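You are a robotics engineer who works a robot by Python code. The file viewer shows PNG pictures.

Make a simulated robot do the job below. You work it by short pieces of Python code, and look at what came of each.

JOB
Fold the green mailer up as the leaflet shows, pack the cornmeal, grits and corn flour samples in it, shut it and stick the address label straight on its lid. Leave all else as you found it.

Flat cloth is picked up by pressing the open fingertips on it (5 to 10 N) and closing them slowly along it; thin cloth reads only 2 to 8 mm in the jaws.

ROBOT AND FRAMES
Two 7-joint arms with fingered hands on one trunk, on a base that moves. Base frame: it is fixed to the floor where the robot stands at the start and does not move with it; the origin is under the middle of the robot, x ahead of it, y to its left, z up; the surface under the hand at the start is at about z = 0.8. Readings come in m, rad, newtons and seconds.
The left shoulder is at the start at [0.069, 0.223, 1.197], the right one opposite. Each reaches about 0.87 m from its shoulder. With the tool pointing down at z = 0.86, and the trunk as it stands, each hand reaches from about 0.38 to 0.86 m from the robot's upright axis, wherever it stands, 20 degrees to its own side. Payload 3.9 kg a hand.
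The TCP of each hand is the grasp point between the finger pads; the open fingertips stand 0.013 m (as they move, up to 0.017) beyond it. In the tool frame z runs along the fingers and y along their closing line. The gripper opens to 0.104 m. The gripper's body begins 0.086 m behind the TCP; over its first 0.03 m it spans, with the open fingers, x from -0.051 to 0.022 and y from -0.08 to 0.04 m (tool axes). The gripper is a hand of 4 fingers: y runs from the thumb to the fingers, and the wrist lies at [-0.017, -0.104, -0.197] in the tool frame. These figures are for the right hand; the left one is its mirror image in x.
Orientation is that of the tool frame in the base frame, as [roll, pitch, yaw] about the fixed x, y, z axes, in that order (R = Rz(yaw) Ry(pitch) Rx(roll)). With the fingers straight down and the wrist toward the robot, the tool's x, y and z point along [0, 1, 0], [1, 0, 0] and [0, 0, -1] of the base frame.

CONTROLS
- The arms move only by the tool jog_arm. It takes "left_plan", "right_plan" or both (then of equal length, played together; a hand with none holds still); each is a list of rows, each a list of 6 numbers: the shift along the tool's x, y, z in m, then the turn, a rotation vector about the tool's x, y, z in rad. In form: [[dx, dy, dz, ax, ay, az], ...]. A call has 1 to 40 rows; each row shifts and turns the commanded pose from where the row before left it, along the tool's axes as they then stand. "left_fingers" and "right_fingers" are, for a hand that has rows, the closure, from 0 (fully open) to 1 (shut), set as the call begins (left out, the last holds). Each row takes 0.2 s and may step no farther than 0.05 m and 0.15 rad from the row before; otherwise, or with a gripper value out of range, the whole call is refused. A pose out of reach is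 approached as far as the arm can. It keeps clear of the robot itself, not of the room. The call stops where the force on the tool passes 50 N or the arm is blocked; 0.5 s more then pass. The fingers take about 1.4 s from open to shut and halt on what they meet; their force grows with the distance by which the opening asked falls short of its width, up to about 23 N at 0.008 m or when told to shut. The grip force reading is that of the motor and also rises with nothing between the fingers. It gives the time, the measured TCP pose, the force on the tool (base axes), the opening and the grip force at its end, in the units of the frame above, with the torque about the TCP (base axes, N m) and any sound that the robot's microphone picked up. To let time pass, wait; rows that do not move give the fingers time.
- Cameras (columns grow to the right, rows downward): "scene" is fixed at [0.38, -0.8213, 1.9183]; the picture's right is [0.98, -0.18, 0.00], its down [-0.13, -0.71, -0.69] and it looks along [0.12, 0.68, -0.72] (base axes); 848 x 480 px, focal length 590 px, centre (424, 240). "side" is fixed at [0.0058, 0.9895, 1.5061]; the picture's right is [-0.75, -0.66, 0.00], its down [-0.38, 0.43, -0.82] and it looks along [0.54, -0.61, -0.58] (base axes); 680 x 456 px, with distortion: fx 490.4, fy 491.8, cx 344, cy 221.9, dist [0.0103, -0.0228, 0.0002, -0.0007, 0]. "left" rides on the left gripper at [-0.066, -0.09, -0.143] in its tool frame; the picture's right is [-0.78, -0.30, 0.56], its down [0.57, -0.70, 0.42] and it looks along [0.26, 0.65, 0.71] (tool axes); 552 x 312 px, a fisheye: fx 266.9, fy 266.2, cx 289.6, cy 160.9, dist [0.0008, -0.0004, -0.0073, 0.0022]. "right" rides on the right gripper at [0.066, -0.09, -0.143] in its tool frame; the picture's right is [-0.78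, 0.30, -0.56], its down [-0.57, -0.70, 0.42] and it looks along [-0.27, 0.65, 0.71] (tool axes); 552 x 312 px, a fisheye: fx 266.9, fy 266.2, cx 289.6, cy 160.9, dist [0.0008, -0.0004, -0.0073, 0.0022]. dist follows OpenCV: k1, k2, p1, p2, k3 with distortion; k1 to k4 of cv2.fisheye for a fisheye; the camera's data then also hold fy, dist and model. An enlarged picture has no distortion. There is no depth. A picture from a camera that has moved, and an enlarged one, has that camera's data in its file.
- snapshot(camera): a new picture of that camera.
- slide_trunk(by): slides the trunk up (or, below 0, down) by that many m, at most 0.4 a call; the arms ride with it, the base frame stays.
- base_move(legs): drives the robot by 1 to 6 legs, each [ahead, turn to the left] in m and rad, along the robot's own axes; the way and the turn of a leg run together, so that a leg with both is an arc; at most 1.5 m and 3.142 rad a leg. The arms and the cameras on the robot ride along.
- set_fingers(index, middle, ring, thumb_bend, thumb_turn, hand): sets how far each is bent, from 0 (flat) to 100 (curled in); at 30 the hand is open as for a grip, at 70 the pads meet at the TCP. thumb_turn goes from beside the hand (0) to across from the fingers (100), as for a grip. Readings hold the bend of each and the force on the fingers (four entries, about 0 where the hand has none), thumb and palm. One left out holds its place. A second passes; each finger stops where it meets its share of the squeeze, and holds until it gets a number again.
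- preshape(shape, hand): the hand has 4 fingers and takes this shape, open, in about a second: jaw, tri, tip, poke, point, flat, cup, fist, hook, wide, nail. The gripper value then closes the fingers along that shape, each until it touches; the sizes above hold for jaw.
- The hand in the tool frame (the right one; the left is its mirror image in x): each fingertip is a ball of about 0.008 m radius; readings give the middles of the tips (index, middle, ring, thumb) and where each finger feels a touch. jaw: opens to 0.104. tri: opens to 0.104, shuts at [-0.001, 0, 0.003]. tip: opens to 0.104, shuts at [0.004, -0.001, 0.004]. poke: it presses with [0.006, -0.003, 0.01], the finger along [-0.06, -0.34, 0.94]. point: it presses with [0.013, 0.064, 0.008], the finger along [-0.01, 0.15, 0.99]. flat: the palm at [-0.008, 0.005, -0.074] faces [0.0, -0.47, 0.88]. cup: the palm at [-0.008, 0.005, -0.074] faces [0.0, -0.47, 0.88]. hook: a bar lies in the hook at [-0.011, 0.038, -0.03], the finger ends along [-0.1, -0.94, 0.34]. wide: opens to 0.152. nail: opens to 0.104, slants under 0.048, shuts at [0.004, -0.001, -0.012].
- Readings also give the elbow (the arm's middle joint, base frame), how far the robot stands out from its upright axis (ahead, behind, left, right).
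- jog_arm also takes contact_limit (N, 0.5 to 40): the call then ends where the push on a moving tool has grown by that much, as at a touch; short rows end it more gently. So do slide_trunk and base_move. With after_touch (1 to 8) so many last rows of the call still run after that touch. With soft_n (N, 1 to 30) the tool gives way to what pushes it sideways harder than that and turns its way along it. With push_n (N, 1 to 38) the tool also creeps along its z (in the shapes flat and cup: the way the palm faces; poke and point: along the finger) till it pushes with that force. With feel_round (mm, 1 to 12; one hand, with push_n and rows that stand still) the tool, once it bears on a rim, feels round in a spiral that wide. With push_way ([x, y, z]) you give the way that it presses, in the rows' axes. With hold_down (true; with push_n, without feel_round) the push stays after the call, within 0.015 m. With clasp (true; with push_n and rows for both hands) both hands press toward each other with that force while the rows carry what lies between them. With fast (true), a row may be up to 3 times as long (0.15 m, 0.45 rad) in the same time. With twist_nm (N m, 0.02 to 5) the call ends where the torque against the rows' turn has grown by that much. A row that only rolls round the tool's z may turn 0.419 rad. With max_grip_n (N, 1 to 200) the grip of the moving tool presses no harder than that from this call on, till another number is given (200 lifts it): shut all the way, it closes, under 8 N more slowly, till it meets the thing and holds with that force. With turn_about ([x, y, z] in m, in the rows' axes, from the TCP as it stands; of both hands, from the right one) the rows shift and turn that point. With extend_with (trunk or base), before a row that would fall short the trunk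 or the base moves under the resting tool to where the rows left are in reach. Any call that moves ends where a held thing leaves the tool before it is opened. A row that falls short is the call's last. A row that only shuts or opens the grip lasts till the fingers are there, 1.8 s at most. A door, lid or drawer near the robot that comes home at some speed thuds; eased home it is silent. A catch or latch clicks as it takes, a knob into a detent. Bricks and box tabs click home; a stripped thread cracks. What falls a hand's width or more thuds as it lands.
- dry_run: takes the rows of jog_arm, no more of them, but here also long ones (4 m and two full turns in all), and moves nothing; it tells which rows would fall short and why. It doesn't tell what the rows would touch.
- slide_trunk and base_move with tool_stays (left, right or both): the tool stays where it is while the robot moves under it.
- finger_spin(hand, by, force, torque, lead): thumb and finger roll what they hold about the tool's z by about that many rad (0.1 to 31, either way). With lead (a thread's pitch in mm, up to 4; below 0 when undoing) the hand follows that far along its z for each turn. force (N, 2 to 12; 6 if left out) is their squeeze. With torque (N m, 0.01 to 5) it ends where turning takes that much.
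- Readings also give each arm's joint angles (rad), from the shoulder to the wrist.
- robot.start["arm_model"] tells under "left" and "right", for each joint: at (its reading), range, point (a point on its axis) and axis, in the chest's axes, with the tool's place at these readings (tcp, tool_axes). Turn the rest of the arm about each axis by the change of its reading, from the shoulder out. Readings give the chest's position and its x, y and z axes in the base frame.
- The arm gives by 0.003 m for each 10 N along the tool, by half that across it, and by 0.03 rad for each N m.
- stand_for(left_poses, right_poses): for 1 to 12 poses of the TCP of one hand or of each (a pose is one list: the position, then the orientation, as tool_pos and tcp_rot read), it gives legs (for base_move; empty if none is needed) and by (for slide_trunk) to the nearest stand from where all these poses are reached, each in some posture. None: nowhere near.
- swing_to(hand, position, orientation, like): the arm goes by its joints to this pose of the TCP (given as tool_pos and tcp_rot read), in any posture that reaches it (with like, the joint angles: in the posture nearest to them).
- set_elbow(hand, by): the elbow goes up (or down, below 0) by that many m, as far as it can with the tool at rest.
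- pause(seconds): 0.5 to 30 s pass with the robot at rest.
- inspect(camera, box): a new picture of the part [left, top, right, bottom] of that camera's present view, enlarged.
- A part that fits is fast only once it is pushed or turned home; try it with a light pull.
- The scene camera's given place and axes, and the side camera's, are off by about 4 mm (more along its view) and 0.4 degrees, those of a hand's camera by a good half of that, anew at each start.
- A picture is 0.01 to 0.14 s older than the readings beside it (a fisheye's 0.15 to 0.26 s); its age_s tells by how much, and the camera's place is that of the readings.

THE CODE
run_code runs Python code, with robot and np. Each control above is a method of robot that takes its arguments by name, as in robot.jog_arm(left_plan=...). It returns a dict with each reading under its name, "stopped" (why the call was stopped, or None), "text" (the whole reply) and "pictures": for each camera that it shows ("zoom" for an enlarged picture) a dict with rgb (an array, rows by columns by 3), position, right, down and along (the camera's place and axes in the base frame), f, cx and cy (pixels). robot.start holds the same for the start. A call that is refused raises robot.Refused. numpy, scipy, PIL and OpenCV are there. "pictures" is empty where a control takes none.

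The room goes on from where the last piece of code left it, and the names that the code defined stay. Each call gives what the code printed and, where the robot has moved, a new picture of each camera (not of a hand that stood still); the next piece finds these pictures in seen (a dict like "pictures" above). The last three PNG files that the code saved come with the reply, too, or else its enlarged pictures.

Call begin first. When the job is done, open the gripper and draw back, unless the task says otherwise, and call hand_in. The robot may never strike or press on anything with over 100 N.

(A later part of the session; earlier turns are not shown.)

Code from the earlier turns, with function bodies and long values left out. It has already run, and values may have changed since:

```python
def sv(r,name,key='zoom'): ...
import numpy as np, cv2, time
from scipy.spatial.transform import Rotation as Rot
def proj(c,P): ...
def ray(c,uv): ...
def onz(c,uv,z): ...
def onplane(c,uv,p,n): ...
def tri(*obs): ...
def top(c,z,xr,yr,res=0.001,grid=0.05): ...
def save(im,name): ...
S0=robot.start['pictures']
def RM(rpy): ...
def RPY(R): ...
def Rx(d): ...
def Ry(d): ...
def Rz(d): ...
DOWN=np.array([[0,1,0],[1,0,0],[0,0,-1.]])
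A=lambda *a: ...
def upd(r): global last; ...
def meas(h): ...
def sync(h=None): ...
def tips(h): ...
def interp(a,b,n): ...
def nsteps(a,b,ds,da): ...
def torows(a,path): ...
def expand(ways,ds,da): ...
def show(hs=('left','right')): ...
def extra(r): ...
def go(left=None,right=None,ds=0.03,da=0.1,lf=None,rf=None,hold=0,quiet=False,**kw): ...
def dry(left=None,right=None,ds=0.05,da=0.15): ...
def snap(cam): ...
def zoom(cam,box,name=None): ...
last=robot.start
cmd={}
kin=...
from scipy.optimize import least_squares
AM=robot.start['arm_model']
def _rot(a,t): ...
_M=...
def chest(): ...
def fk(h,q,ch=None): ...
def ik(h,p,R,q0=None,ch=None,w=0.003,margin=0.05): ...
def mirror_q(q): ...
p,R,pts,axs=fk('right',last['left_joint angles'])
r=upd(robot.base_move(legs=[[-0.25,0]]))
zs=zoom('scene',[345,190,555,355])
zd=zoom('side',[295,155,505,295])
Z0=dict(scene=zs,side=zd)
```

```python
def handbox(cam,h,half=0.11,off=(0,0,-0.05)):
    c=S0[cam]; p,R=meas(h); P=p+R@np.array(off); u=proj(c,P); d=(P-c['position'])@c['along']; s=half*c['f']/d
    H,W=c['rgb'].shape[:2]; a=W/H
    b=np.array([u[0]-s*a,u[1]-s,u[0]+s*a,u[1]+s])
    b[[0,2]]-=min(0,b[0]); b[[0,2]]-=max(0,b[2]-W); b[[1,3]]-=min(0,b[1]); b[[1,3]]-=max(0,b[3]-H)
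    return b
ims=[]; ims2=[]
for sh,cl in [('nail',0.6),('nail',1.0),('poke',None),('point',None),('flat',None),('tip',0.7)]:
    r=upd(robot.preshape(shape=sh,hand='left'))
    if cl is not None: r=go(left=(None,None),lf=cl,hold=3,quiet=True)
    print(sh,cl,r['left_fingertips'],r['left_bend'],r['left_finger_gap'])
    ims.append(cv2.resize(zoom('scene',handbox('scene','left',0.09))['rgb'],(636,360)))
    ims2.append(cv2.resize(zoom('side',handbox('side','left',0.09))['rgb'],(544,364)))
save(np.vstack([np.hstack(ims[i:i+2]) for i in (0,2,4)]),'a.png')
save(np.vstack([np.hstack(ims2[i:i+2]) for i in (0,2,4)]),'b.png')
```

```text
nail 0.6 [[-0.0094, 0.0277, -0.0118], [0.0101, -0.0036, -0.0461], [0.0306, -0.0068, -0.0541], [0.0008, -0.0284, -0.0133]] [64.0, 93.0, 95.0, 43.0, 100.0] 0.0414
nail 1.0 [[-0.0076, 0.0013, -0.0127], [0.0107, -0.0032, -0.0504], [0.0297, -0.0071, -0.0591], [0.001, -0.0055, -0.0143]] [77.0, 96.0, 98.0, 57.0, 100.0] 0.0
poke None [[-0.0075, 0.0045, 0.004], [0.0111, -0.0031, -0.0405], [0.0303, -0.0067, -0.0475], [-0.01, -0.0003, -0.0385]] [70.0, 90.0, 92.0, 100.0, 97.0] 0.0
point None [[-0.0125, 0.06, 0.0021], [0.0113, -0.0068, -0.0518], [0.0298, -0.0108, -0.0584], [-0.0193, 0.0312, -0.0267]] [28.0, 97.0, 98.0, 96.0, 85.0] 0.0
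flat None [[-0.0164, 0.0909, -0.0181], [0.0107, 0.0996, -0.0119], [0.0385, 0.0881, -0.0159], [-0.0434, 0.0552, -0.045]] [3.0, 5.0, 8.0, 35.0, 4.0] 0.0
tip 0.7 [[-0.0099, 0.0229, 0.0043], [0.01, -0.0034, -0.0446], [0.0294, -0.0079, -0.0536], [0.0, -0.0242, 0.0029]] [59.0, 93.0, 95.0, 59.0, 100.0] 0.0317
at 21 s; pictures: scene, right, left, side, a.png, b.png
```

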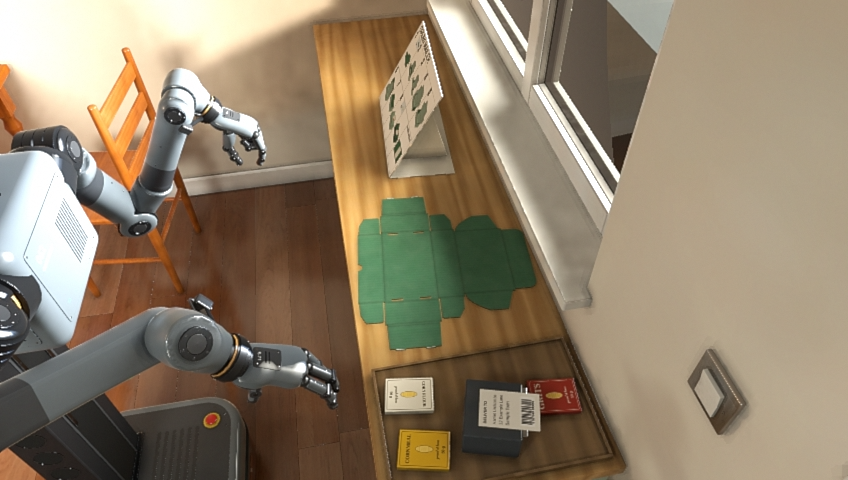

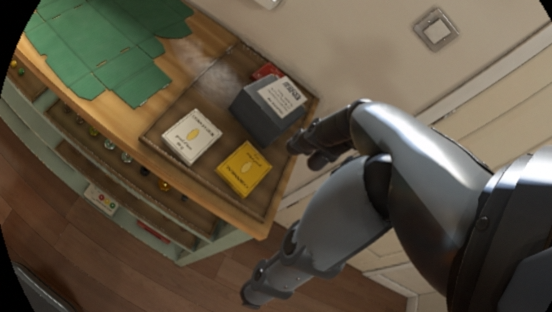

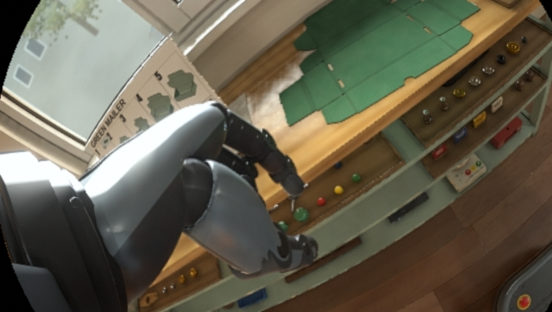

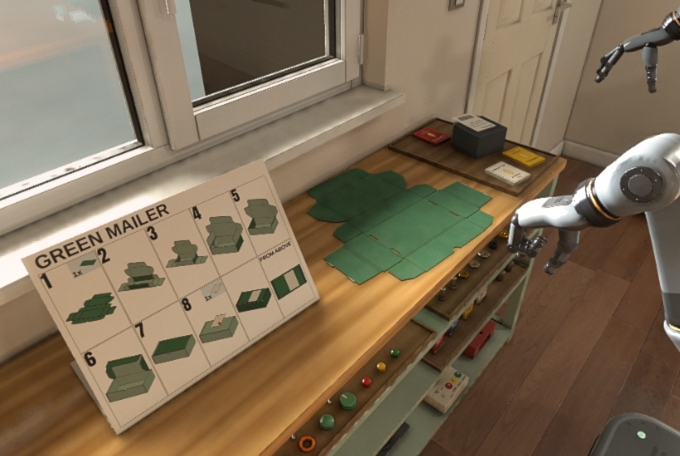

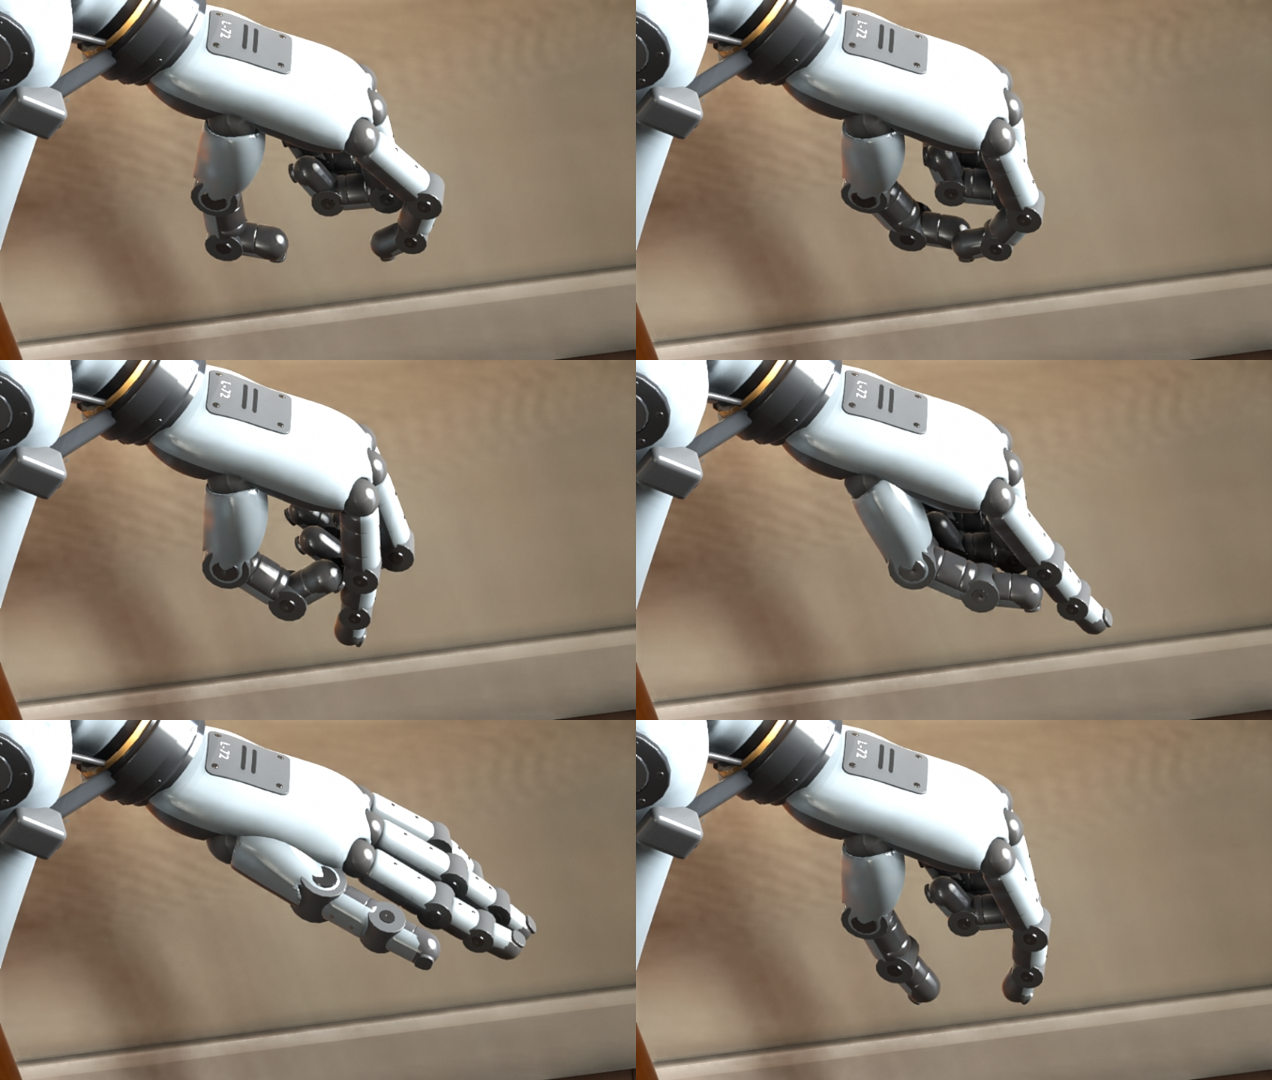

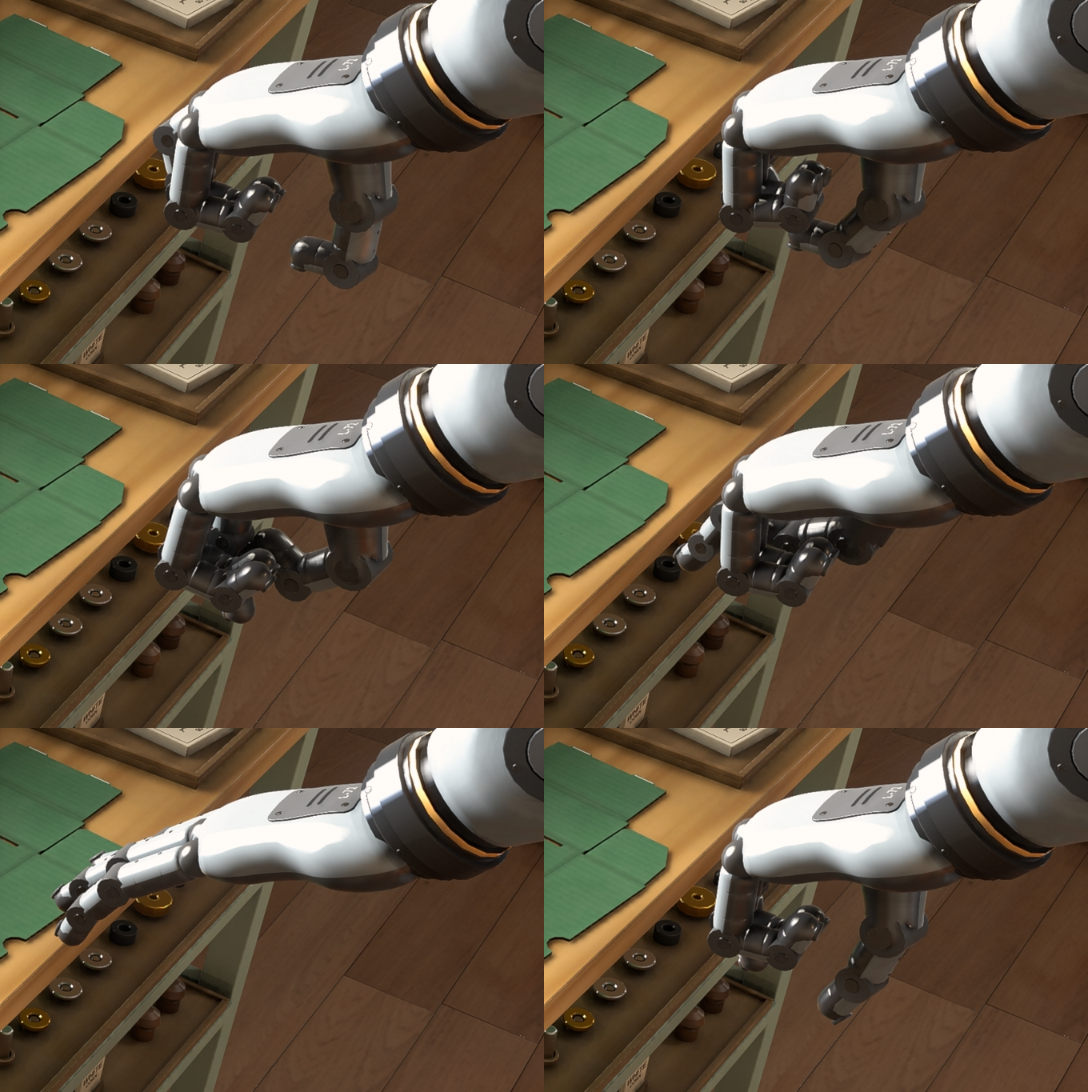

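```python
import itertools
qn=np.array([0.5,0.7,0.0,1.7,0.5,-1.2,0.0])
def score(bx,cz):
    ch=(A(bx,0.145,cz),np.eye(3)); out=[]
    for yaw in (20,-20,-60,-90,-130):
      for tilt in (-30,0,30):
        ok=0;n=0
        for x,y,z in [(0.40,0.2,0.82),(0.52,0.4,0.82),(0.52,0.2,0.82),(0.7,0.3,0.82),(0.52,0.25,0.95)]:
            q,e=ik('left',A(x,y,z),Rz(yaw)@DOWN@Rx(tilt),qn,ch,margin=0.15); n+=1; ok+=e<0.002
        out.append(ok)
    return np.array(out).reshape(5,3)
t=time.time()
for bx in (-0.16,-0.08,0.0):
    for cz in (1.2,1.3,1.4):
        s=score(bx,cz); print(bx,cz,s.sum(),s.tolist())
print(time.time()-t)
print((DOWN@Rx(30))[:,2])
```

```text
-0.16 1.2 46 [[4, 4, 4], [4, 4, 3], [4, 4, 3], [2, 3, 3], [0, 1, 3]]
-0.16 1.3 37 [[4, 4, 2], [4, 4, 2], [3, 4, 2], [1, 2, 2], [0, 1, 2]]
-0.16 1.4 23 [[3, 3, 1], [4, 3, 1], [2, 2, 1], [0, 1, 1], [0, 0, 1]]
-0.08 1.2 61 [[5, 5, 4], [5, 5, 4], [4, 4, 4], [4, 4, 4], [1, 4, 4]]
-0.08 1.3 53 [[4, 4, 4], [5, 4, 4], [4, 4, 4], [2, 4, 4], [0, 2, 4]]
-0.08 1.4 41 [[4, 4, 3], [4, 4, 3], [3, 4, 2], [2, 2, 2], [0, 1, 3]]
0.0 1.2 66 [[5, 5, 5], [5, 5, 4], [5, 5, 4], [4, 4, 4], [3, 4, 4]]
0.0 1.3 62 [[5, 5, 4], [5, 5, 4], [4, 4, 4], [4, 4, 4], [2, 4, 4]]
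0.0 1.4 52 [[4, 4, 4], [4, 4, 4], [4, 4, 4], [2, 4, 4], [0, 2, 4]]
20.19844698905945
[-0.5    0.    -0.866]
at 21 s; pictures: none, as the robot has not moved
```

```python
r=upd(robot.preshape(shape='jaw',hand='left'))
r=upd(robot.swing_to(hand='right',position=[0.22,-0.40,1.03],orientation=[np.pi,0,np.pi/2],like=[0.1,0.5,0.4,2.3,0.6,-1.8,0.06])); print(extra(r),r['right_joint angles']); sync()
r=upd(robot.base_move(legs=[[0,0.75],[0.213,0],[0,-0.757]])); print(extra(r),r['robot x, y, heading']); sync()
```

```text
[-0.124, 0.991, 0.374, 2.316, 0.972, -1.515, 0.403]
 [-0.0978, 0.1451, -0.004]
at 32 s; pictures: scene, right, left, side
```

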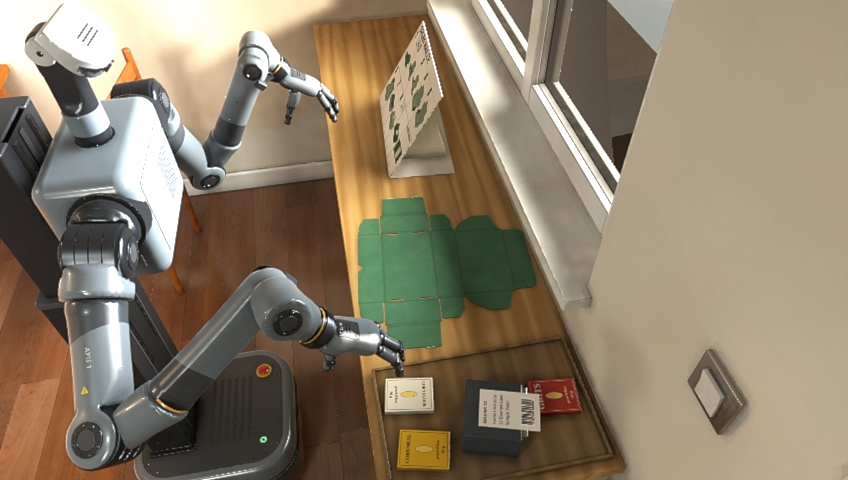

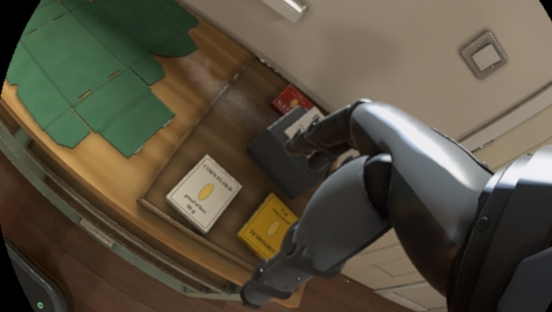

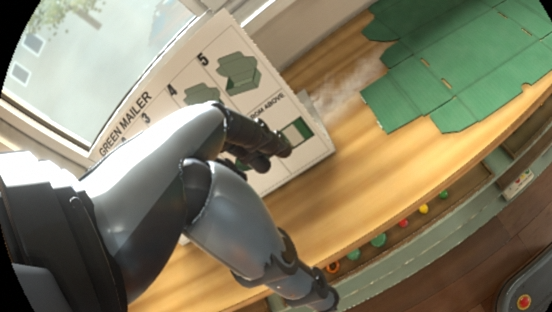

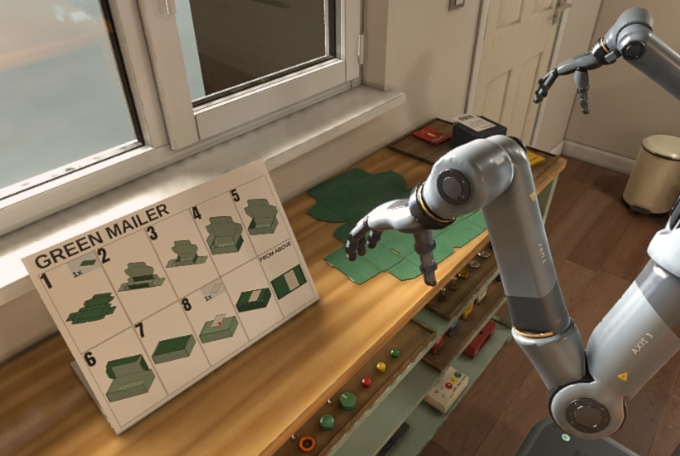

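```python
go(left=(A(0.40,0.34,0.95),Rz(-15)@DOWN),right=(A(0.40,-0.05,0.95),Rz(15)@DOWN))
r=upd(robot.base_move(legs=[[0.06,0]])); print(extra(r),r['robot x, y, heading']); sync()
go(left=(A(0.44,0.33,0.87),Rz(-20)@DOWN),right=(A(0.44,-0.04,0.87),Rz(20)@DOWN),hold=2)
print(last['left_joint angles'],last['right_joint angles'])
L1=snap('left'); R1=snap('right')
save(top(L1,0.8,(0.36,0.86),(-0.14,0.44),0.0006),'a.png')
save(top(R1,0.8,(0.36,0.86),(-0.14,0.44),0.0006),'b.png')
```

```text
left p [0.3983 0.3393 0.9482] err mm [-1.7 -0.7 -1.8] 0.4deg F [0.4, 0.4, 0.2] ff [0.0, 0.0, 0.0, 0.0, 0.1, 0.1] gap 0.0946
  right p [ 0.3987 -0.0474  0.9517] err mm [-1.3  2.6  1.7] 0.3deg F [0.9, -1.0, -0.7] ff [0.0, 0.0, 0.1, 0.1, 0.1, 0.1] gap 0.1037
 [-0.0359, 0.1428, 0.001]
  left p [0.441  0.329  0.8687] err mm [ 1.  -1.  -1.3] 0.3deg F [0.1, 0.5, -0.5] ff [0.0, 0.1, 0.0, 0.0, 0.1, 0.0] gap 0.0946
  right p [ 0.441  -0.0402  0.8694] err mm [ 1.  -0.2 -0.6] 0.3deg F [-0.6, -0.9, 0.1] ff [0.0, 0.1, 0.0, 0.0, 0.1, 0.0] gap 0.1037
[-0.08, 0.265, -0.25, 2.267, 0.248, -1.463, 0.042] [0.042, 0.89, -0.483, 2.307, 0.483, -1.19, 0.543]
at 41 s; pictures: scene, right, left, side, a.png, b.png
```

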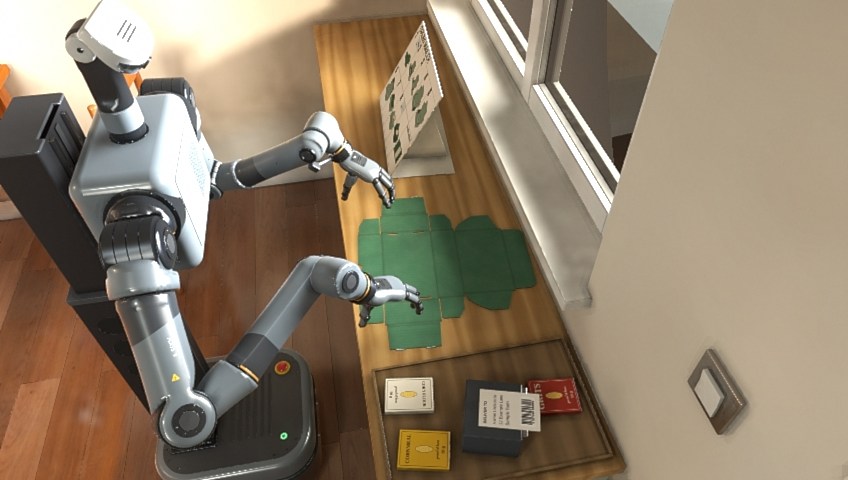

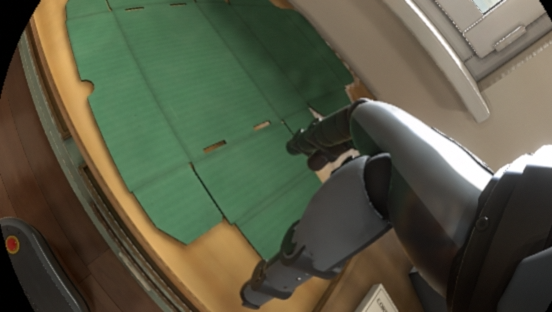

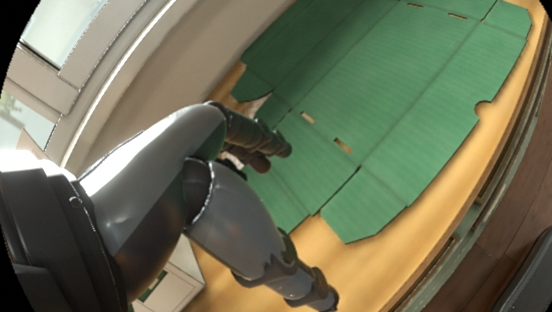

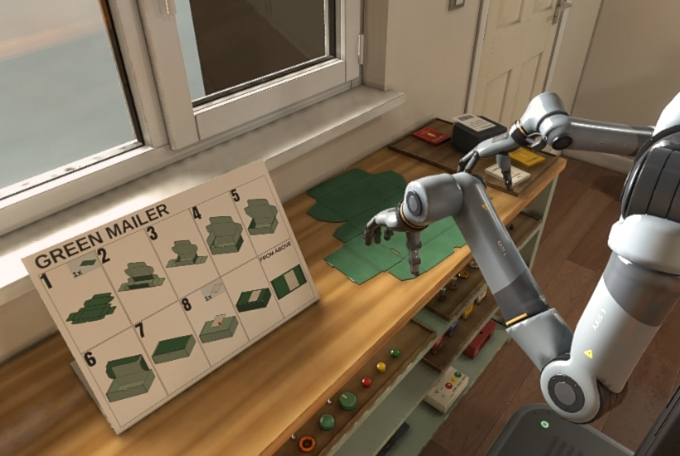

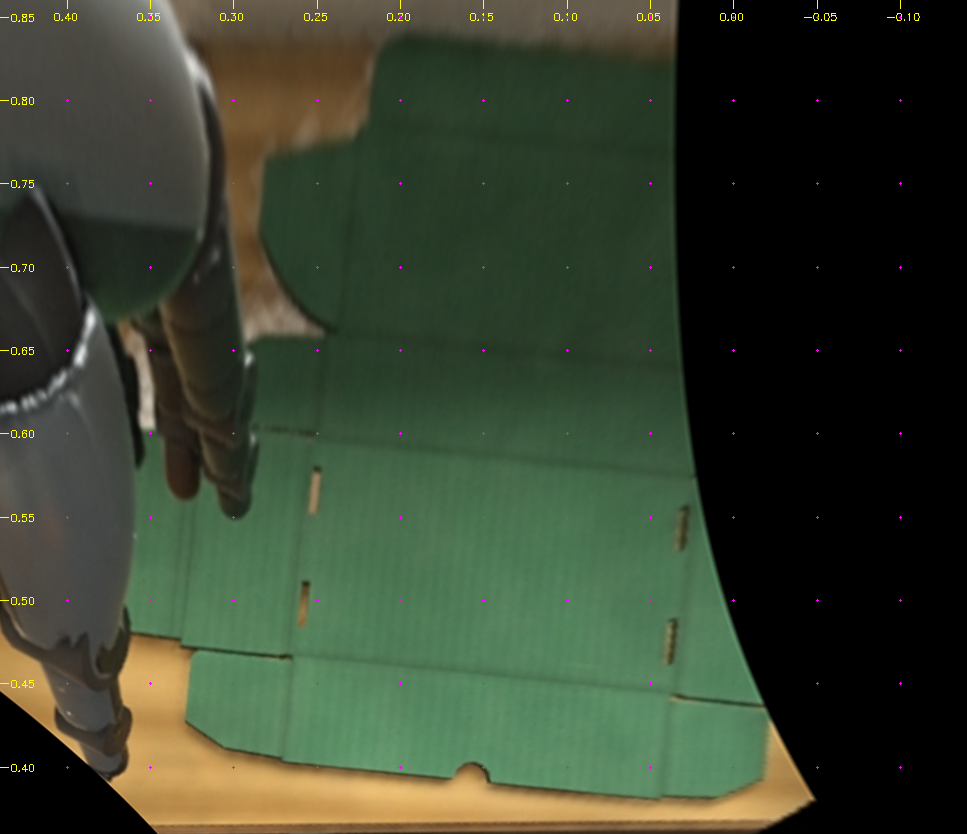

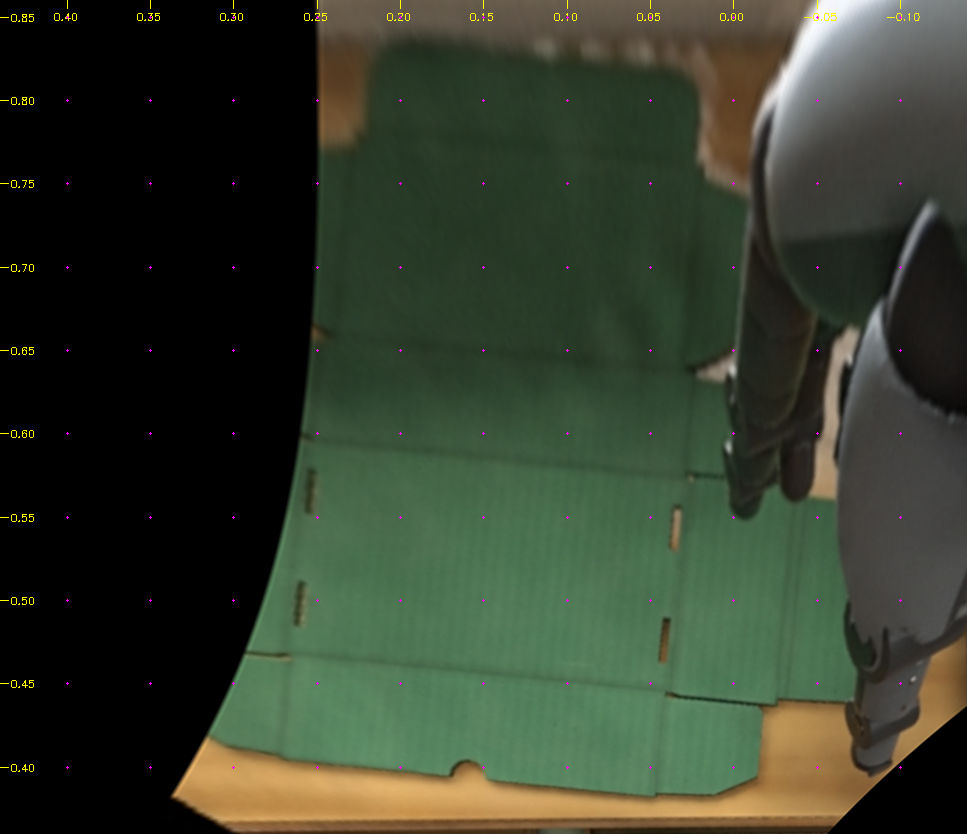

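```python
def tp(px,z=0.8): return A(0.86-px[1]*0.0006,0.44-px[0]*0.0006,z)
Lp=[(315,491),(303,604),(682,528),(671,641),(471,763),(292,657),(669,693)]
Rp=[(310,491),(300,604),(675,528),(664,640),(467,760),(290,657),(665,693)]
P=[]
for a,b in zip(Lp,Rp):
    p,e=tri((L1,proj(L1,tp(a))),(R1,proj(R1,tp(b)))); P.append(p); print(p,np.round(e,4))
P=np.array(P); slots=P[:4].copy(); slots[:,2]=0.802
obs={'scene':(Z0['scene'],[(332,123),(258,128),(353,313),(271,319)]),'side':(Z0['side'],[(256,268),(324,311),(446,156),(514,191)])}
CAL={}
def apply(c,x):
    c=dict(c); Rm=Rot.from_rotvec(x[:3]).as_matrix()
    for k in('right','down','along'): c[k]=Rm@c[k]
    c['position']=c['position']+x[3:]; return c
for k,(c,uv) in obs.items():
    f=lambda x: np.r_[((proj(apply(c,x),slots)-np.array(uv))/1.5).ravel(),x[:3]/0.007,x[3:]/0.005]
    s=least_squares(f,np.zeros(6)); CAL[k]=s.x; print(k,np.degrees(s.x[:3]),s.x[3:],s.fun[:8])
def cal(c):
    for k in CAL:
        if np.linalg.norm(c['position']-S0[k]['position'])<1e-4: return apply(c,CAL[k])
    return c
save(top(cal(Z0['scene']),0.802,(0.36,0.86),(-0.14,0.44),0.0006),'a.png')
save(top(cal(Z0['side']),0.802,(0.36,0.86),(-0.14,0.44),0.0006),'b.png')
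```

```text
[0.5632 0.2514 0.8021] [0. 0.]
[0.4966 0.2584 0.8013] [0. 0.]
[0.5404 0.0344 0.8029] [0. 0.]
[0.4737 0.0409 0.803 ] [0.0003 0.0003]
[0.4026 0.1583 0.8016] [0.0008 0.0008]
[0.4653 0.2649 0.8008] [0. 0.]
[0.4433 0.0406 0.8017] [0. 0.]
scene [-0.1125  0.1423 -0.3082] [-0.0008  0.0001 -0.0009] [ 0.2713  0.2679  0.5466 -0.146  -0.5714  0.0093 -0.2086 -0.0891]
side [ 0.301  0.131 -0.109] [-0.0001  0.0004 -0.0013] [-0.0146  0.1121 -0.145  -0.388   0.1241  0.4176  0.046  -0.0341]
at 41 s; pictures: a.png, b.png
```

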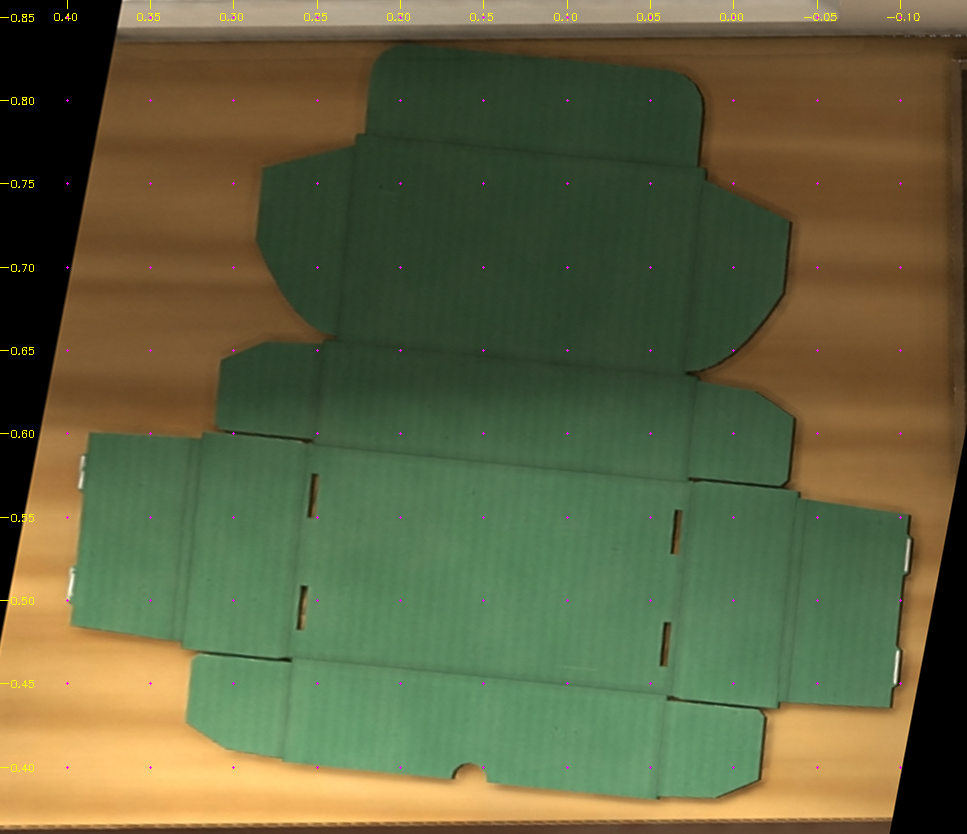

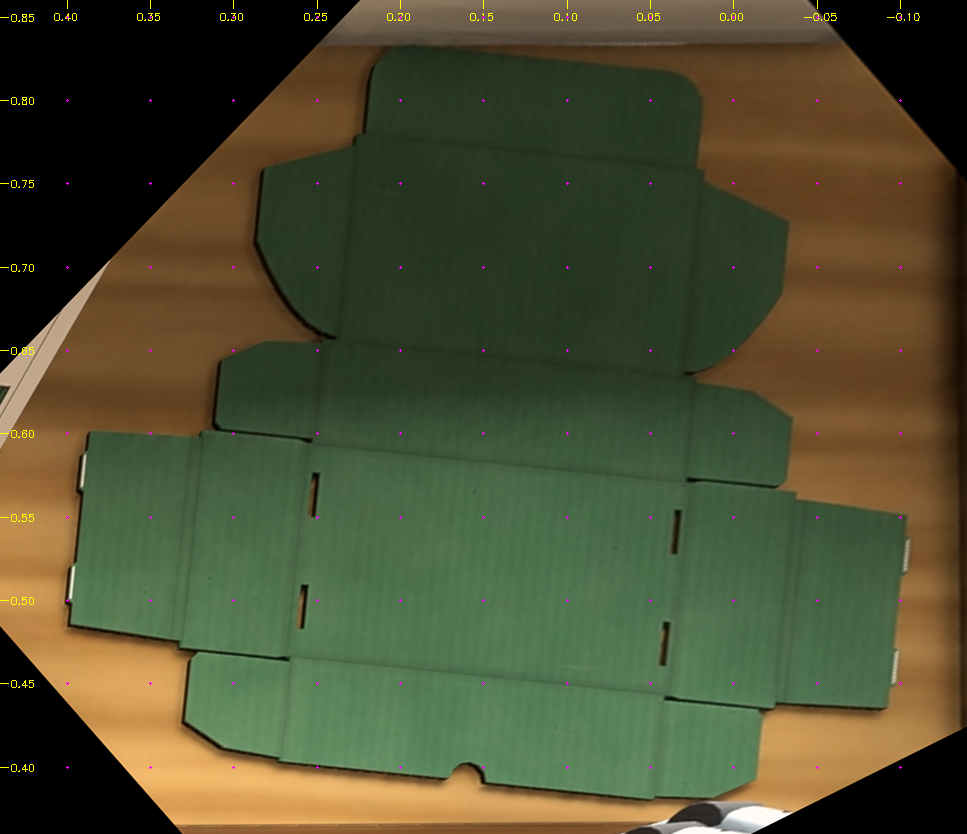

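```python
MB=dict(o=A(0.5185,0.1463,0.8),yaw=-5.7)
def W(u,v=None,z=None):
    p=np.asarray(u,float) if v is None else A(u,v,z)
    return MB['o']+p@Rz(MB['yaw']).T
def Mloc(P): return (np.asarray(P)-MB['o'])@Rz(MB['yaw'])
def topM(c,z,ur,vr,res=0.0005,grid=0.02):
    c=cal(c)
    us=np.arange(ur[1],ur[0],-res); vs=np.arange(vr[1],vr[0],-res)
    U,V=np.meshgrid(us,vs,indexing='ij'); P=W(np.stack([U,V,np.full_like(U,z)],-1))
    uv=proj(c,P).astype(np.float32)
    im=cv2.remap(c['rgb'],uv[...,0],uv[...,1],cv2.INTER_CUBIC)
    im=(255*(im/255.)**0.7).astype(np.uint8).copy()
    for x in np.arange(np.ceil(ur[0]/grid)*grid,ur[1],grid):
        r=int(round((ur[1]-x)/res)); cv2.putText(im,'%d'%round(x*1000),(2,r+4),0,0.35,(255,255,0),1)
        for y in np.arange(np.ceil(vr[0]/grid)*grid,vr[1],grid):
            cv2.circle(im,(int(round((vr[1]-y)/res)),r),1,(255,0,255),-1)
    for y in np.arange(np.ceil(vr[0]/grid)*grid,vr[1],grid):
        q=int(round((vr[1]-y)/res)); cv2.putText(im,'%d'%round(y*1000),(q-12,12),0,0.35,(255,255,0),1)
    return im
save(topM(Z0['scene'],0.002,(-0.14,0.33),(-0.27,0.27)),'a.png')
```

```text
at 41 s; pictures: a.png
```

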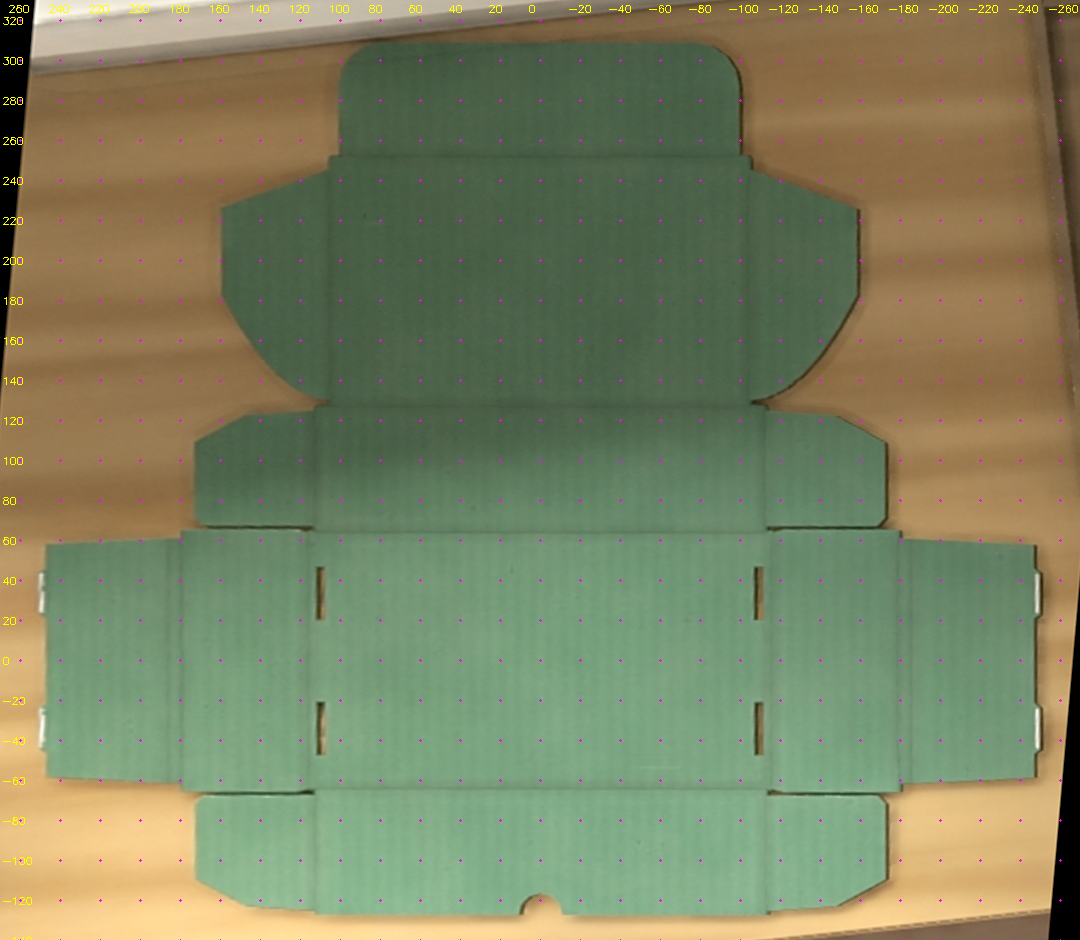

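```python
def ORI(yaw,tilt=0,roll=0): return Rz(MB['yaw']+yaw)@DOWN@Rx(tilt)@Ry(roll)
FI={'index':0,'middle':1,'ring':2,'thumb':3}
def off(h,f='index'): return np.array(last[h+'_fingertips'][FI[f]])
def TP(h,f,loc,R,o=None):
    o=off(h,f) if o is None else o
    return (W(A(*loc))-R@o,R)
def tipM(h,f='index'): return Mloc(tips(h)[FI[f]])
def tipC(h,f='index'): return Mloc(cmd[h][0]+cmd[h][1]@off(h,f))
upd(robot.preshape(shape='poke',hand='left'))
upd(robot.preshape(shape='nail',hand='right'))
go(right=(None,None),rf=0.6,hold=2)
print(last['right_fingertips'],last['right_bend'])
RL=ORI(-70)
w=[TP('left','index',(0.0,0.10,0.08),RL),TP('left','index',(0.0,0.07,0.025),RL)]
print(dry(left=w))
go(left=w)
go(left=TP('left','index',(0.0,0.07,0.0),RL),ds=0.002,contact_limit=2)
print(tipM('left'),last['left_joint angles'])
print(last['text'])
```

```text
right p [ 0.4416 -0.0414  0.8684] err mm [ 1.6 -1.4 -1.6] 0.3deg F [0.6, 0.3, 0.0] ff [0.0, 0.0, 0.1, 0.1, 0.0, 0.0] gap 0.0423
[[0.0106, 0.0282, -0.0116], [-0.0108, -0.0041, -0.0457], [-0.0298, -0.0074, -0.0533], [0.0011, -0.0285, -0.013]] [64.0, 93.0, 95.0, 43.0, 100.0]
every row is in reach
left fingertips at the last pose, as now bent (base frame): [[0.526, 0.216, 0.825], [0.543, 0.223, 0.873], [0.56, 0.232, 0.882], [0.525, 0.219, 0.868]]
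  left p [0.5329 0.2177 0.8273] err mm [ 0.9 -0.1 -0.8] 0.1deg F [0.1, 0.8, 0.1] ff [0.0, 0.1, 0.0, 0.1, 0.1, 0.0] gap 0.0001
  STOP stopped in row 9 (left hand): the force on the tool changed by as much as was asked; the commanded pose now lies on the row's line, as far along as the tool got
  left p [0.5331 0.217  0.8145] err mm [0. 0. 0.] 0.0deg F [-0.4, 0.2, 1.7] ff [0.6, 0.0, 0.0, 0.0, 0.0, 0.0] gap 0.0001
[0.001  0.0702 0.0116] [0.443, 0.3, -0.361, 1.604, 0.915, -1.421, -0.77]
t: 53.0
left_tool_pos: [0.5331, 0.217, 0.8145]
left_tcp_rot: [-3.141, 0.0, 0.249]
left_wrist_force: [-0.4, 0.2, 1.7]
left_wrist_torque: [-0.03, 0.05, 0.01]
left_finger_gap: 0.0001
left_finger_force: 0.0
left_shape: poke
left_bend: [72.0, 93.0, 95.0, 100.0, 100.0]
left_finger forces: [0.6, 0.0, 0.0, 0.0, 0.0, 0.0]
left_fingertips: [[-0.0067, -0.0007, 0.0029], [0.011, -0.0033, -0.0451], [0.0299, -0.0071, -0.0535], [-0.0073, -0.0028, -0.0398]]
left_touch: [[-0.011, 0.0012, 0.0105], -, -, -]
left_joint angles: [0.443, 0.3, -0.361, 1.604, 0.915, -1.421, -0.77]
left_elbow: [0.1917, 0.431, 0.9544]
right_tool_pos: [0.4413, -0.0417, 0.8683]
right_tcp_rot: [-3.138, -0.004, 1.92]
right_wrist_force: [0.5, 0.1, -0.6]
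right_wrist_torque: [-0.01, 0.02, 0.01]
right_finger_gap: 0.0423
right_finger_force: 0.0
right_shape: nail
right_bend: [64.0, 93.0, 95.0, 43.0, 100.0]
right_finger forces: [0.0, 0.0, 0.0, 0.0, 0.0, 0.1]
right_fingertips: [[0.0106, 0.0282, -0.0116], [-0.0108, -0.0041, -0.0457], [-0.0298, -0.0074, -0.0533], [0.0011, -0.0285, -0.013]]
right_joint angles: [0.042, 0.89, -0.483, 2.309, 0.483, -1.192, 0.543]
right_elbow: [0.0713, -0.2936, 1.006]
left joints allow a turn about the tool's z of: [2.618, -1.571]
trunk travel left (down, up): [-0.65, 0.29]
robot x, y, heading: [-0.0359, 0.1428, 0.001]
stands out: [0.623, 0.238, 0.358, 0.517]
chest position: [-0.0354, 0.1452, 1.1963]
chest axes: [[1.0, -0.0036, -0.0001], [0.0036, 1.0, 0.0004], [0.0001, -0.0004, 1.0]]
stopped in row 9 (left hand): the force on the tool changed by as much as was asked; the commanded pose now lies on the row's line, as far along as the tool got
at 53 s; pictures: scene, right, left, side
```

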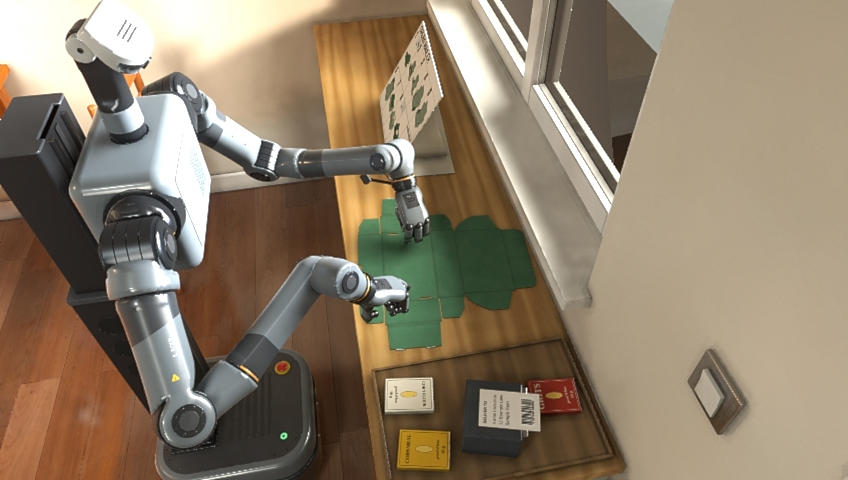

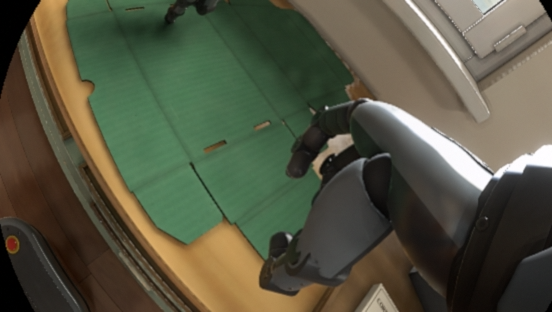

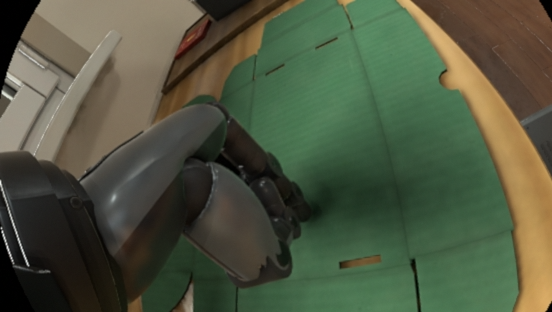

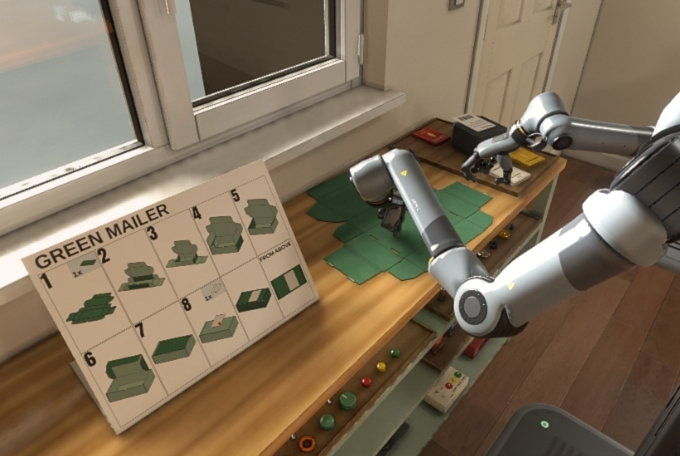

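```python
def hold(h,n=8):
    R=cmd[h][1]; way=R.T@A(0,0,-1)
    r=upd(robot.jog_arm(**{h+'_plan':[[0]*6]*8},push_n=n,hold_down=True,push_way=[float(x) for x in way])); sync(h); print(extra(r)); show([h]); return r
hold('left',8); print(tipM('left'))
r=upd(robot.set_fingers(hand='right',index=93)); r=upd(robot.pause(seconds=0.5)); print(r['right_fingertips'],r['right_bend'],r['right_shape'])
RR=ORI(10)
w=[TP('right','thumb',(-0.143,-0.05,0.04),RR)]
print(dry(right=w))
go(right=w); print(tipM('right','thumb'))
def look(cam,P,half=0.08,name=None):
    c=cal(S0[cam]) if cam in('scene','side') else camof(cam)
    u=proj(c,P); d=np.linalg.norm(P-c['position']); s=half*c['f']/d
    H,Wd=S0[cam]['rgb'].shape[:2]; a=Wd/H; s=min(s,H/2)
    b=np.array([u[0]-s*a,u[1]-s,u[0]+s*a,u[1]+s])
    b[[0,2]]-=min(0,b[0]); b[[0,2]]-=max(0,b[2]-Wd); b[[1,3]]-=min(0,b[1]); b[[1,3]]-=max(0,b[3]-H)
    z=cal(zoom(cam,np.round(b)))
    if name: save(bright(z['rgb']),name)
    return z
def bright(im,g=0.7): return (255*(im/255.)**g).astype(np.uint8)
def camof(h):
    c=dict(S0[h]); p0=np.array(robot.start[h+'_tool_pos']); R0=RM(robot.start[h+'_tcp_rot']); p,R=meas(h); D=R@R0.T
    c['position']=p+D@(c['position']-p0)
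    for k in('right','down','along'): c[k]=D@c[k]
    return c
look('left',tips('right')[3],0.06,'a.png'); look('scene',tips('right')[3],0.08,'b.png');
```

```text
left p [0.5331 0.2172 0.8142] err mm [0. 0. 0.] 0.0deg F [0.1, 0.6, 9.1] ff [8.6, 0.0, 0.0, 0.0, 0.1, 0.0] gap 0.0001
[0.001  0.0704 0.0113]
[[0.0073, -0.0057, -0.0366], [-0.0108, -0.0041, -0.0457], [-0.0298, -0.0074, -0.0533], [0.0011, -0.0285, -0.013]] [88.0, 93.0, 95.0, 43.0, 100.0] fingers
every row is in reach
right fingertips at the last pose, as now bent (base frame): [[0.394, 0.118, 0.864], [0.398, 0.1, 0.873], [0.396, 0.081, 0.881], [0.372, 0.11, 0.84]]
  right p [0.4005 0.1102 0.8268] err mm [ 0.8 -1.6 -0.2] 0.2deg F [0.6, -0.4, 0.3] ff [0.0, 0.1, 0.0, 0.0, 0.0, 0.0] gap 0.0202
[-0.1429 -0.0525  0.0401]
at 58 s; pictures: scene, right, side, a.png, b.png
```

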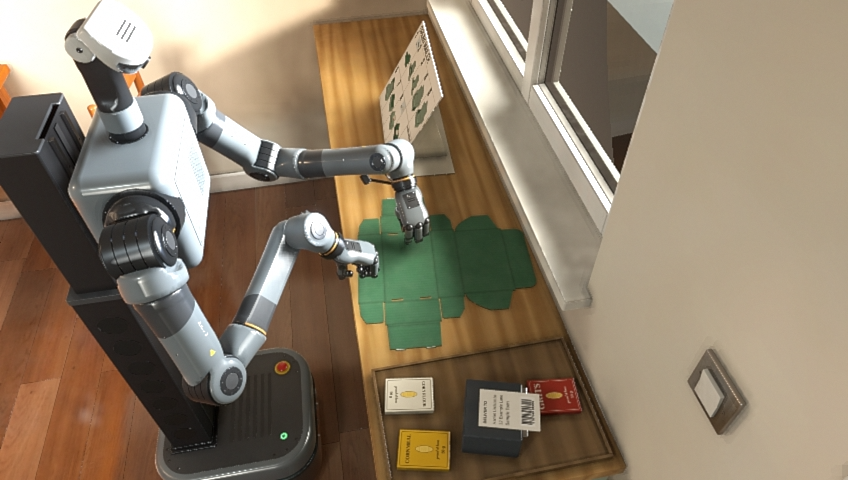

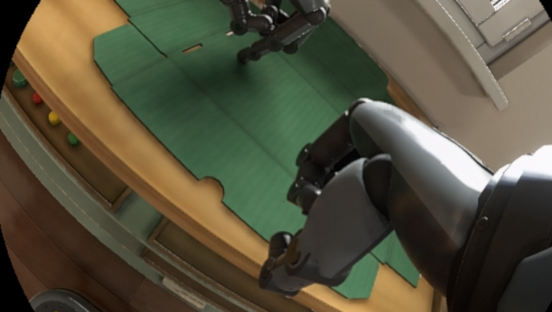

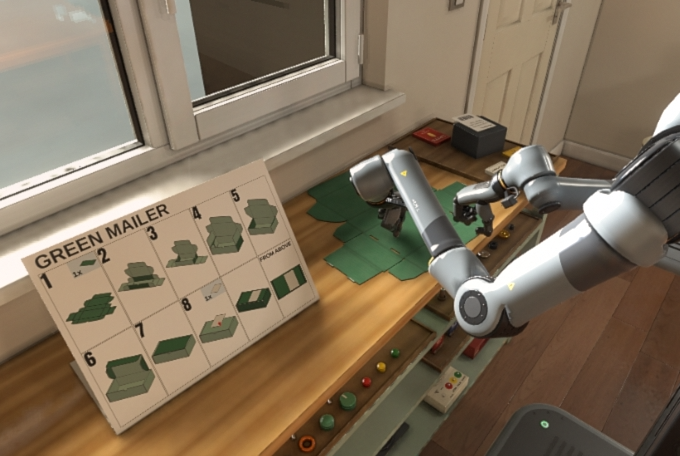

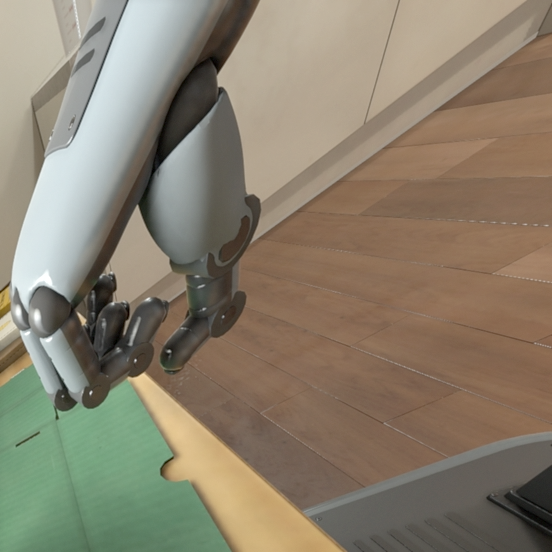

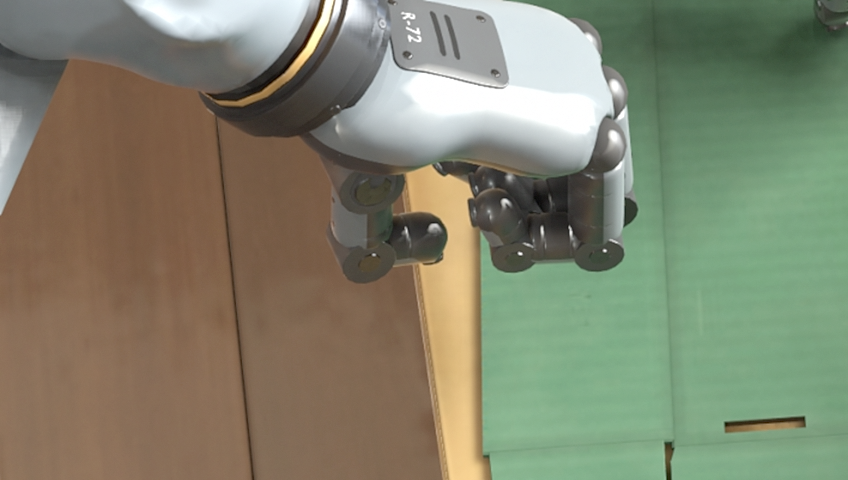

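```python
r=upd(robot.set_fingers(hand='right',index=100,middle=100,ring=100)); r=upd(robot.pause(seconds=0.5)); print(r['right_fingertips'],r['right_bend'])
go(right=TP('right','thumb',(-0.141,-0.05,0.018),RR))
go(right=TP('right','thumb',(-0.141,-0.05,0.0),RR),ds=0.0015,contact_limit=1.5)
print(tipM('right','thumb'),last.get('right_touch'),last['right_fingertips'])
look('left',tips('right')[3],0.04,'a.png'); look('scene',tips('right')[3],0.06,'b.png');
```

```text
[[0.0079, -0.0051, -0.0556], [-0.0101, -0.007, -0.056], [-0.0294, -0.0094, -0.0607], [0.0004, -0.0295, -0.0133]] [100.0, 100.0, 100.0, 42.0, 100.0]
  right p [0.404  0.1123 0.804 ] err mm [ 1.3 -0.1 -0.7] 0.3deg F [0.3, -0.8, -0.4] ff [0.0, 0.0, 0.1, 0.0, 0.0, 0.1] gap 0.0352
  STOP stopped in row 8 (right hand): the force on the tool changed by as much as was asked; the commanded pose now lies on the row's line, as far along as the tool got
  right p [0.4044 0.1108 0.7941] err mm [0. 0. 0.] 0.0deg F [-0.5, 0.4, 1.2] ff [0.0, 0.0, 0.1, 0.1, 0.4, 0.1] gap 0.035
[-0.1391 -0.0515  0.0074] [None, None, None, [0.0064, -0.0239, -0.0046]] [[0.0075, -0.0055, -0.0574], [-0.0101, -0.007, -0.056], [-0.0294, -0.0094, -0.0607], [0.0004, -0.0295, -0.0133]]
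at 64 s; pictures: scene, right, left, side, a.png, b.png
```

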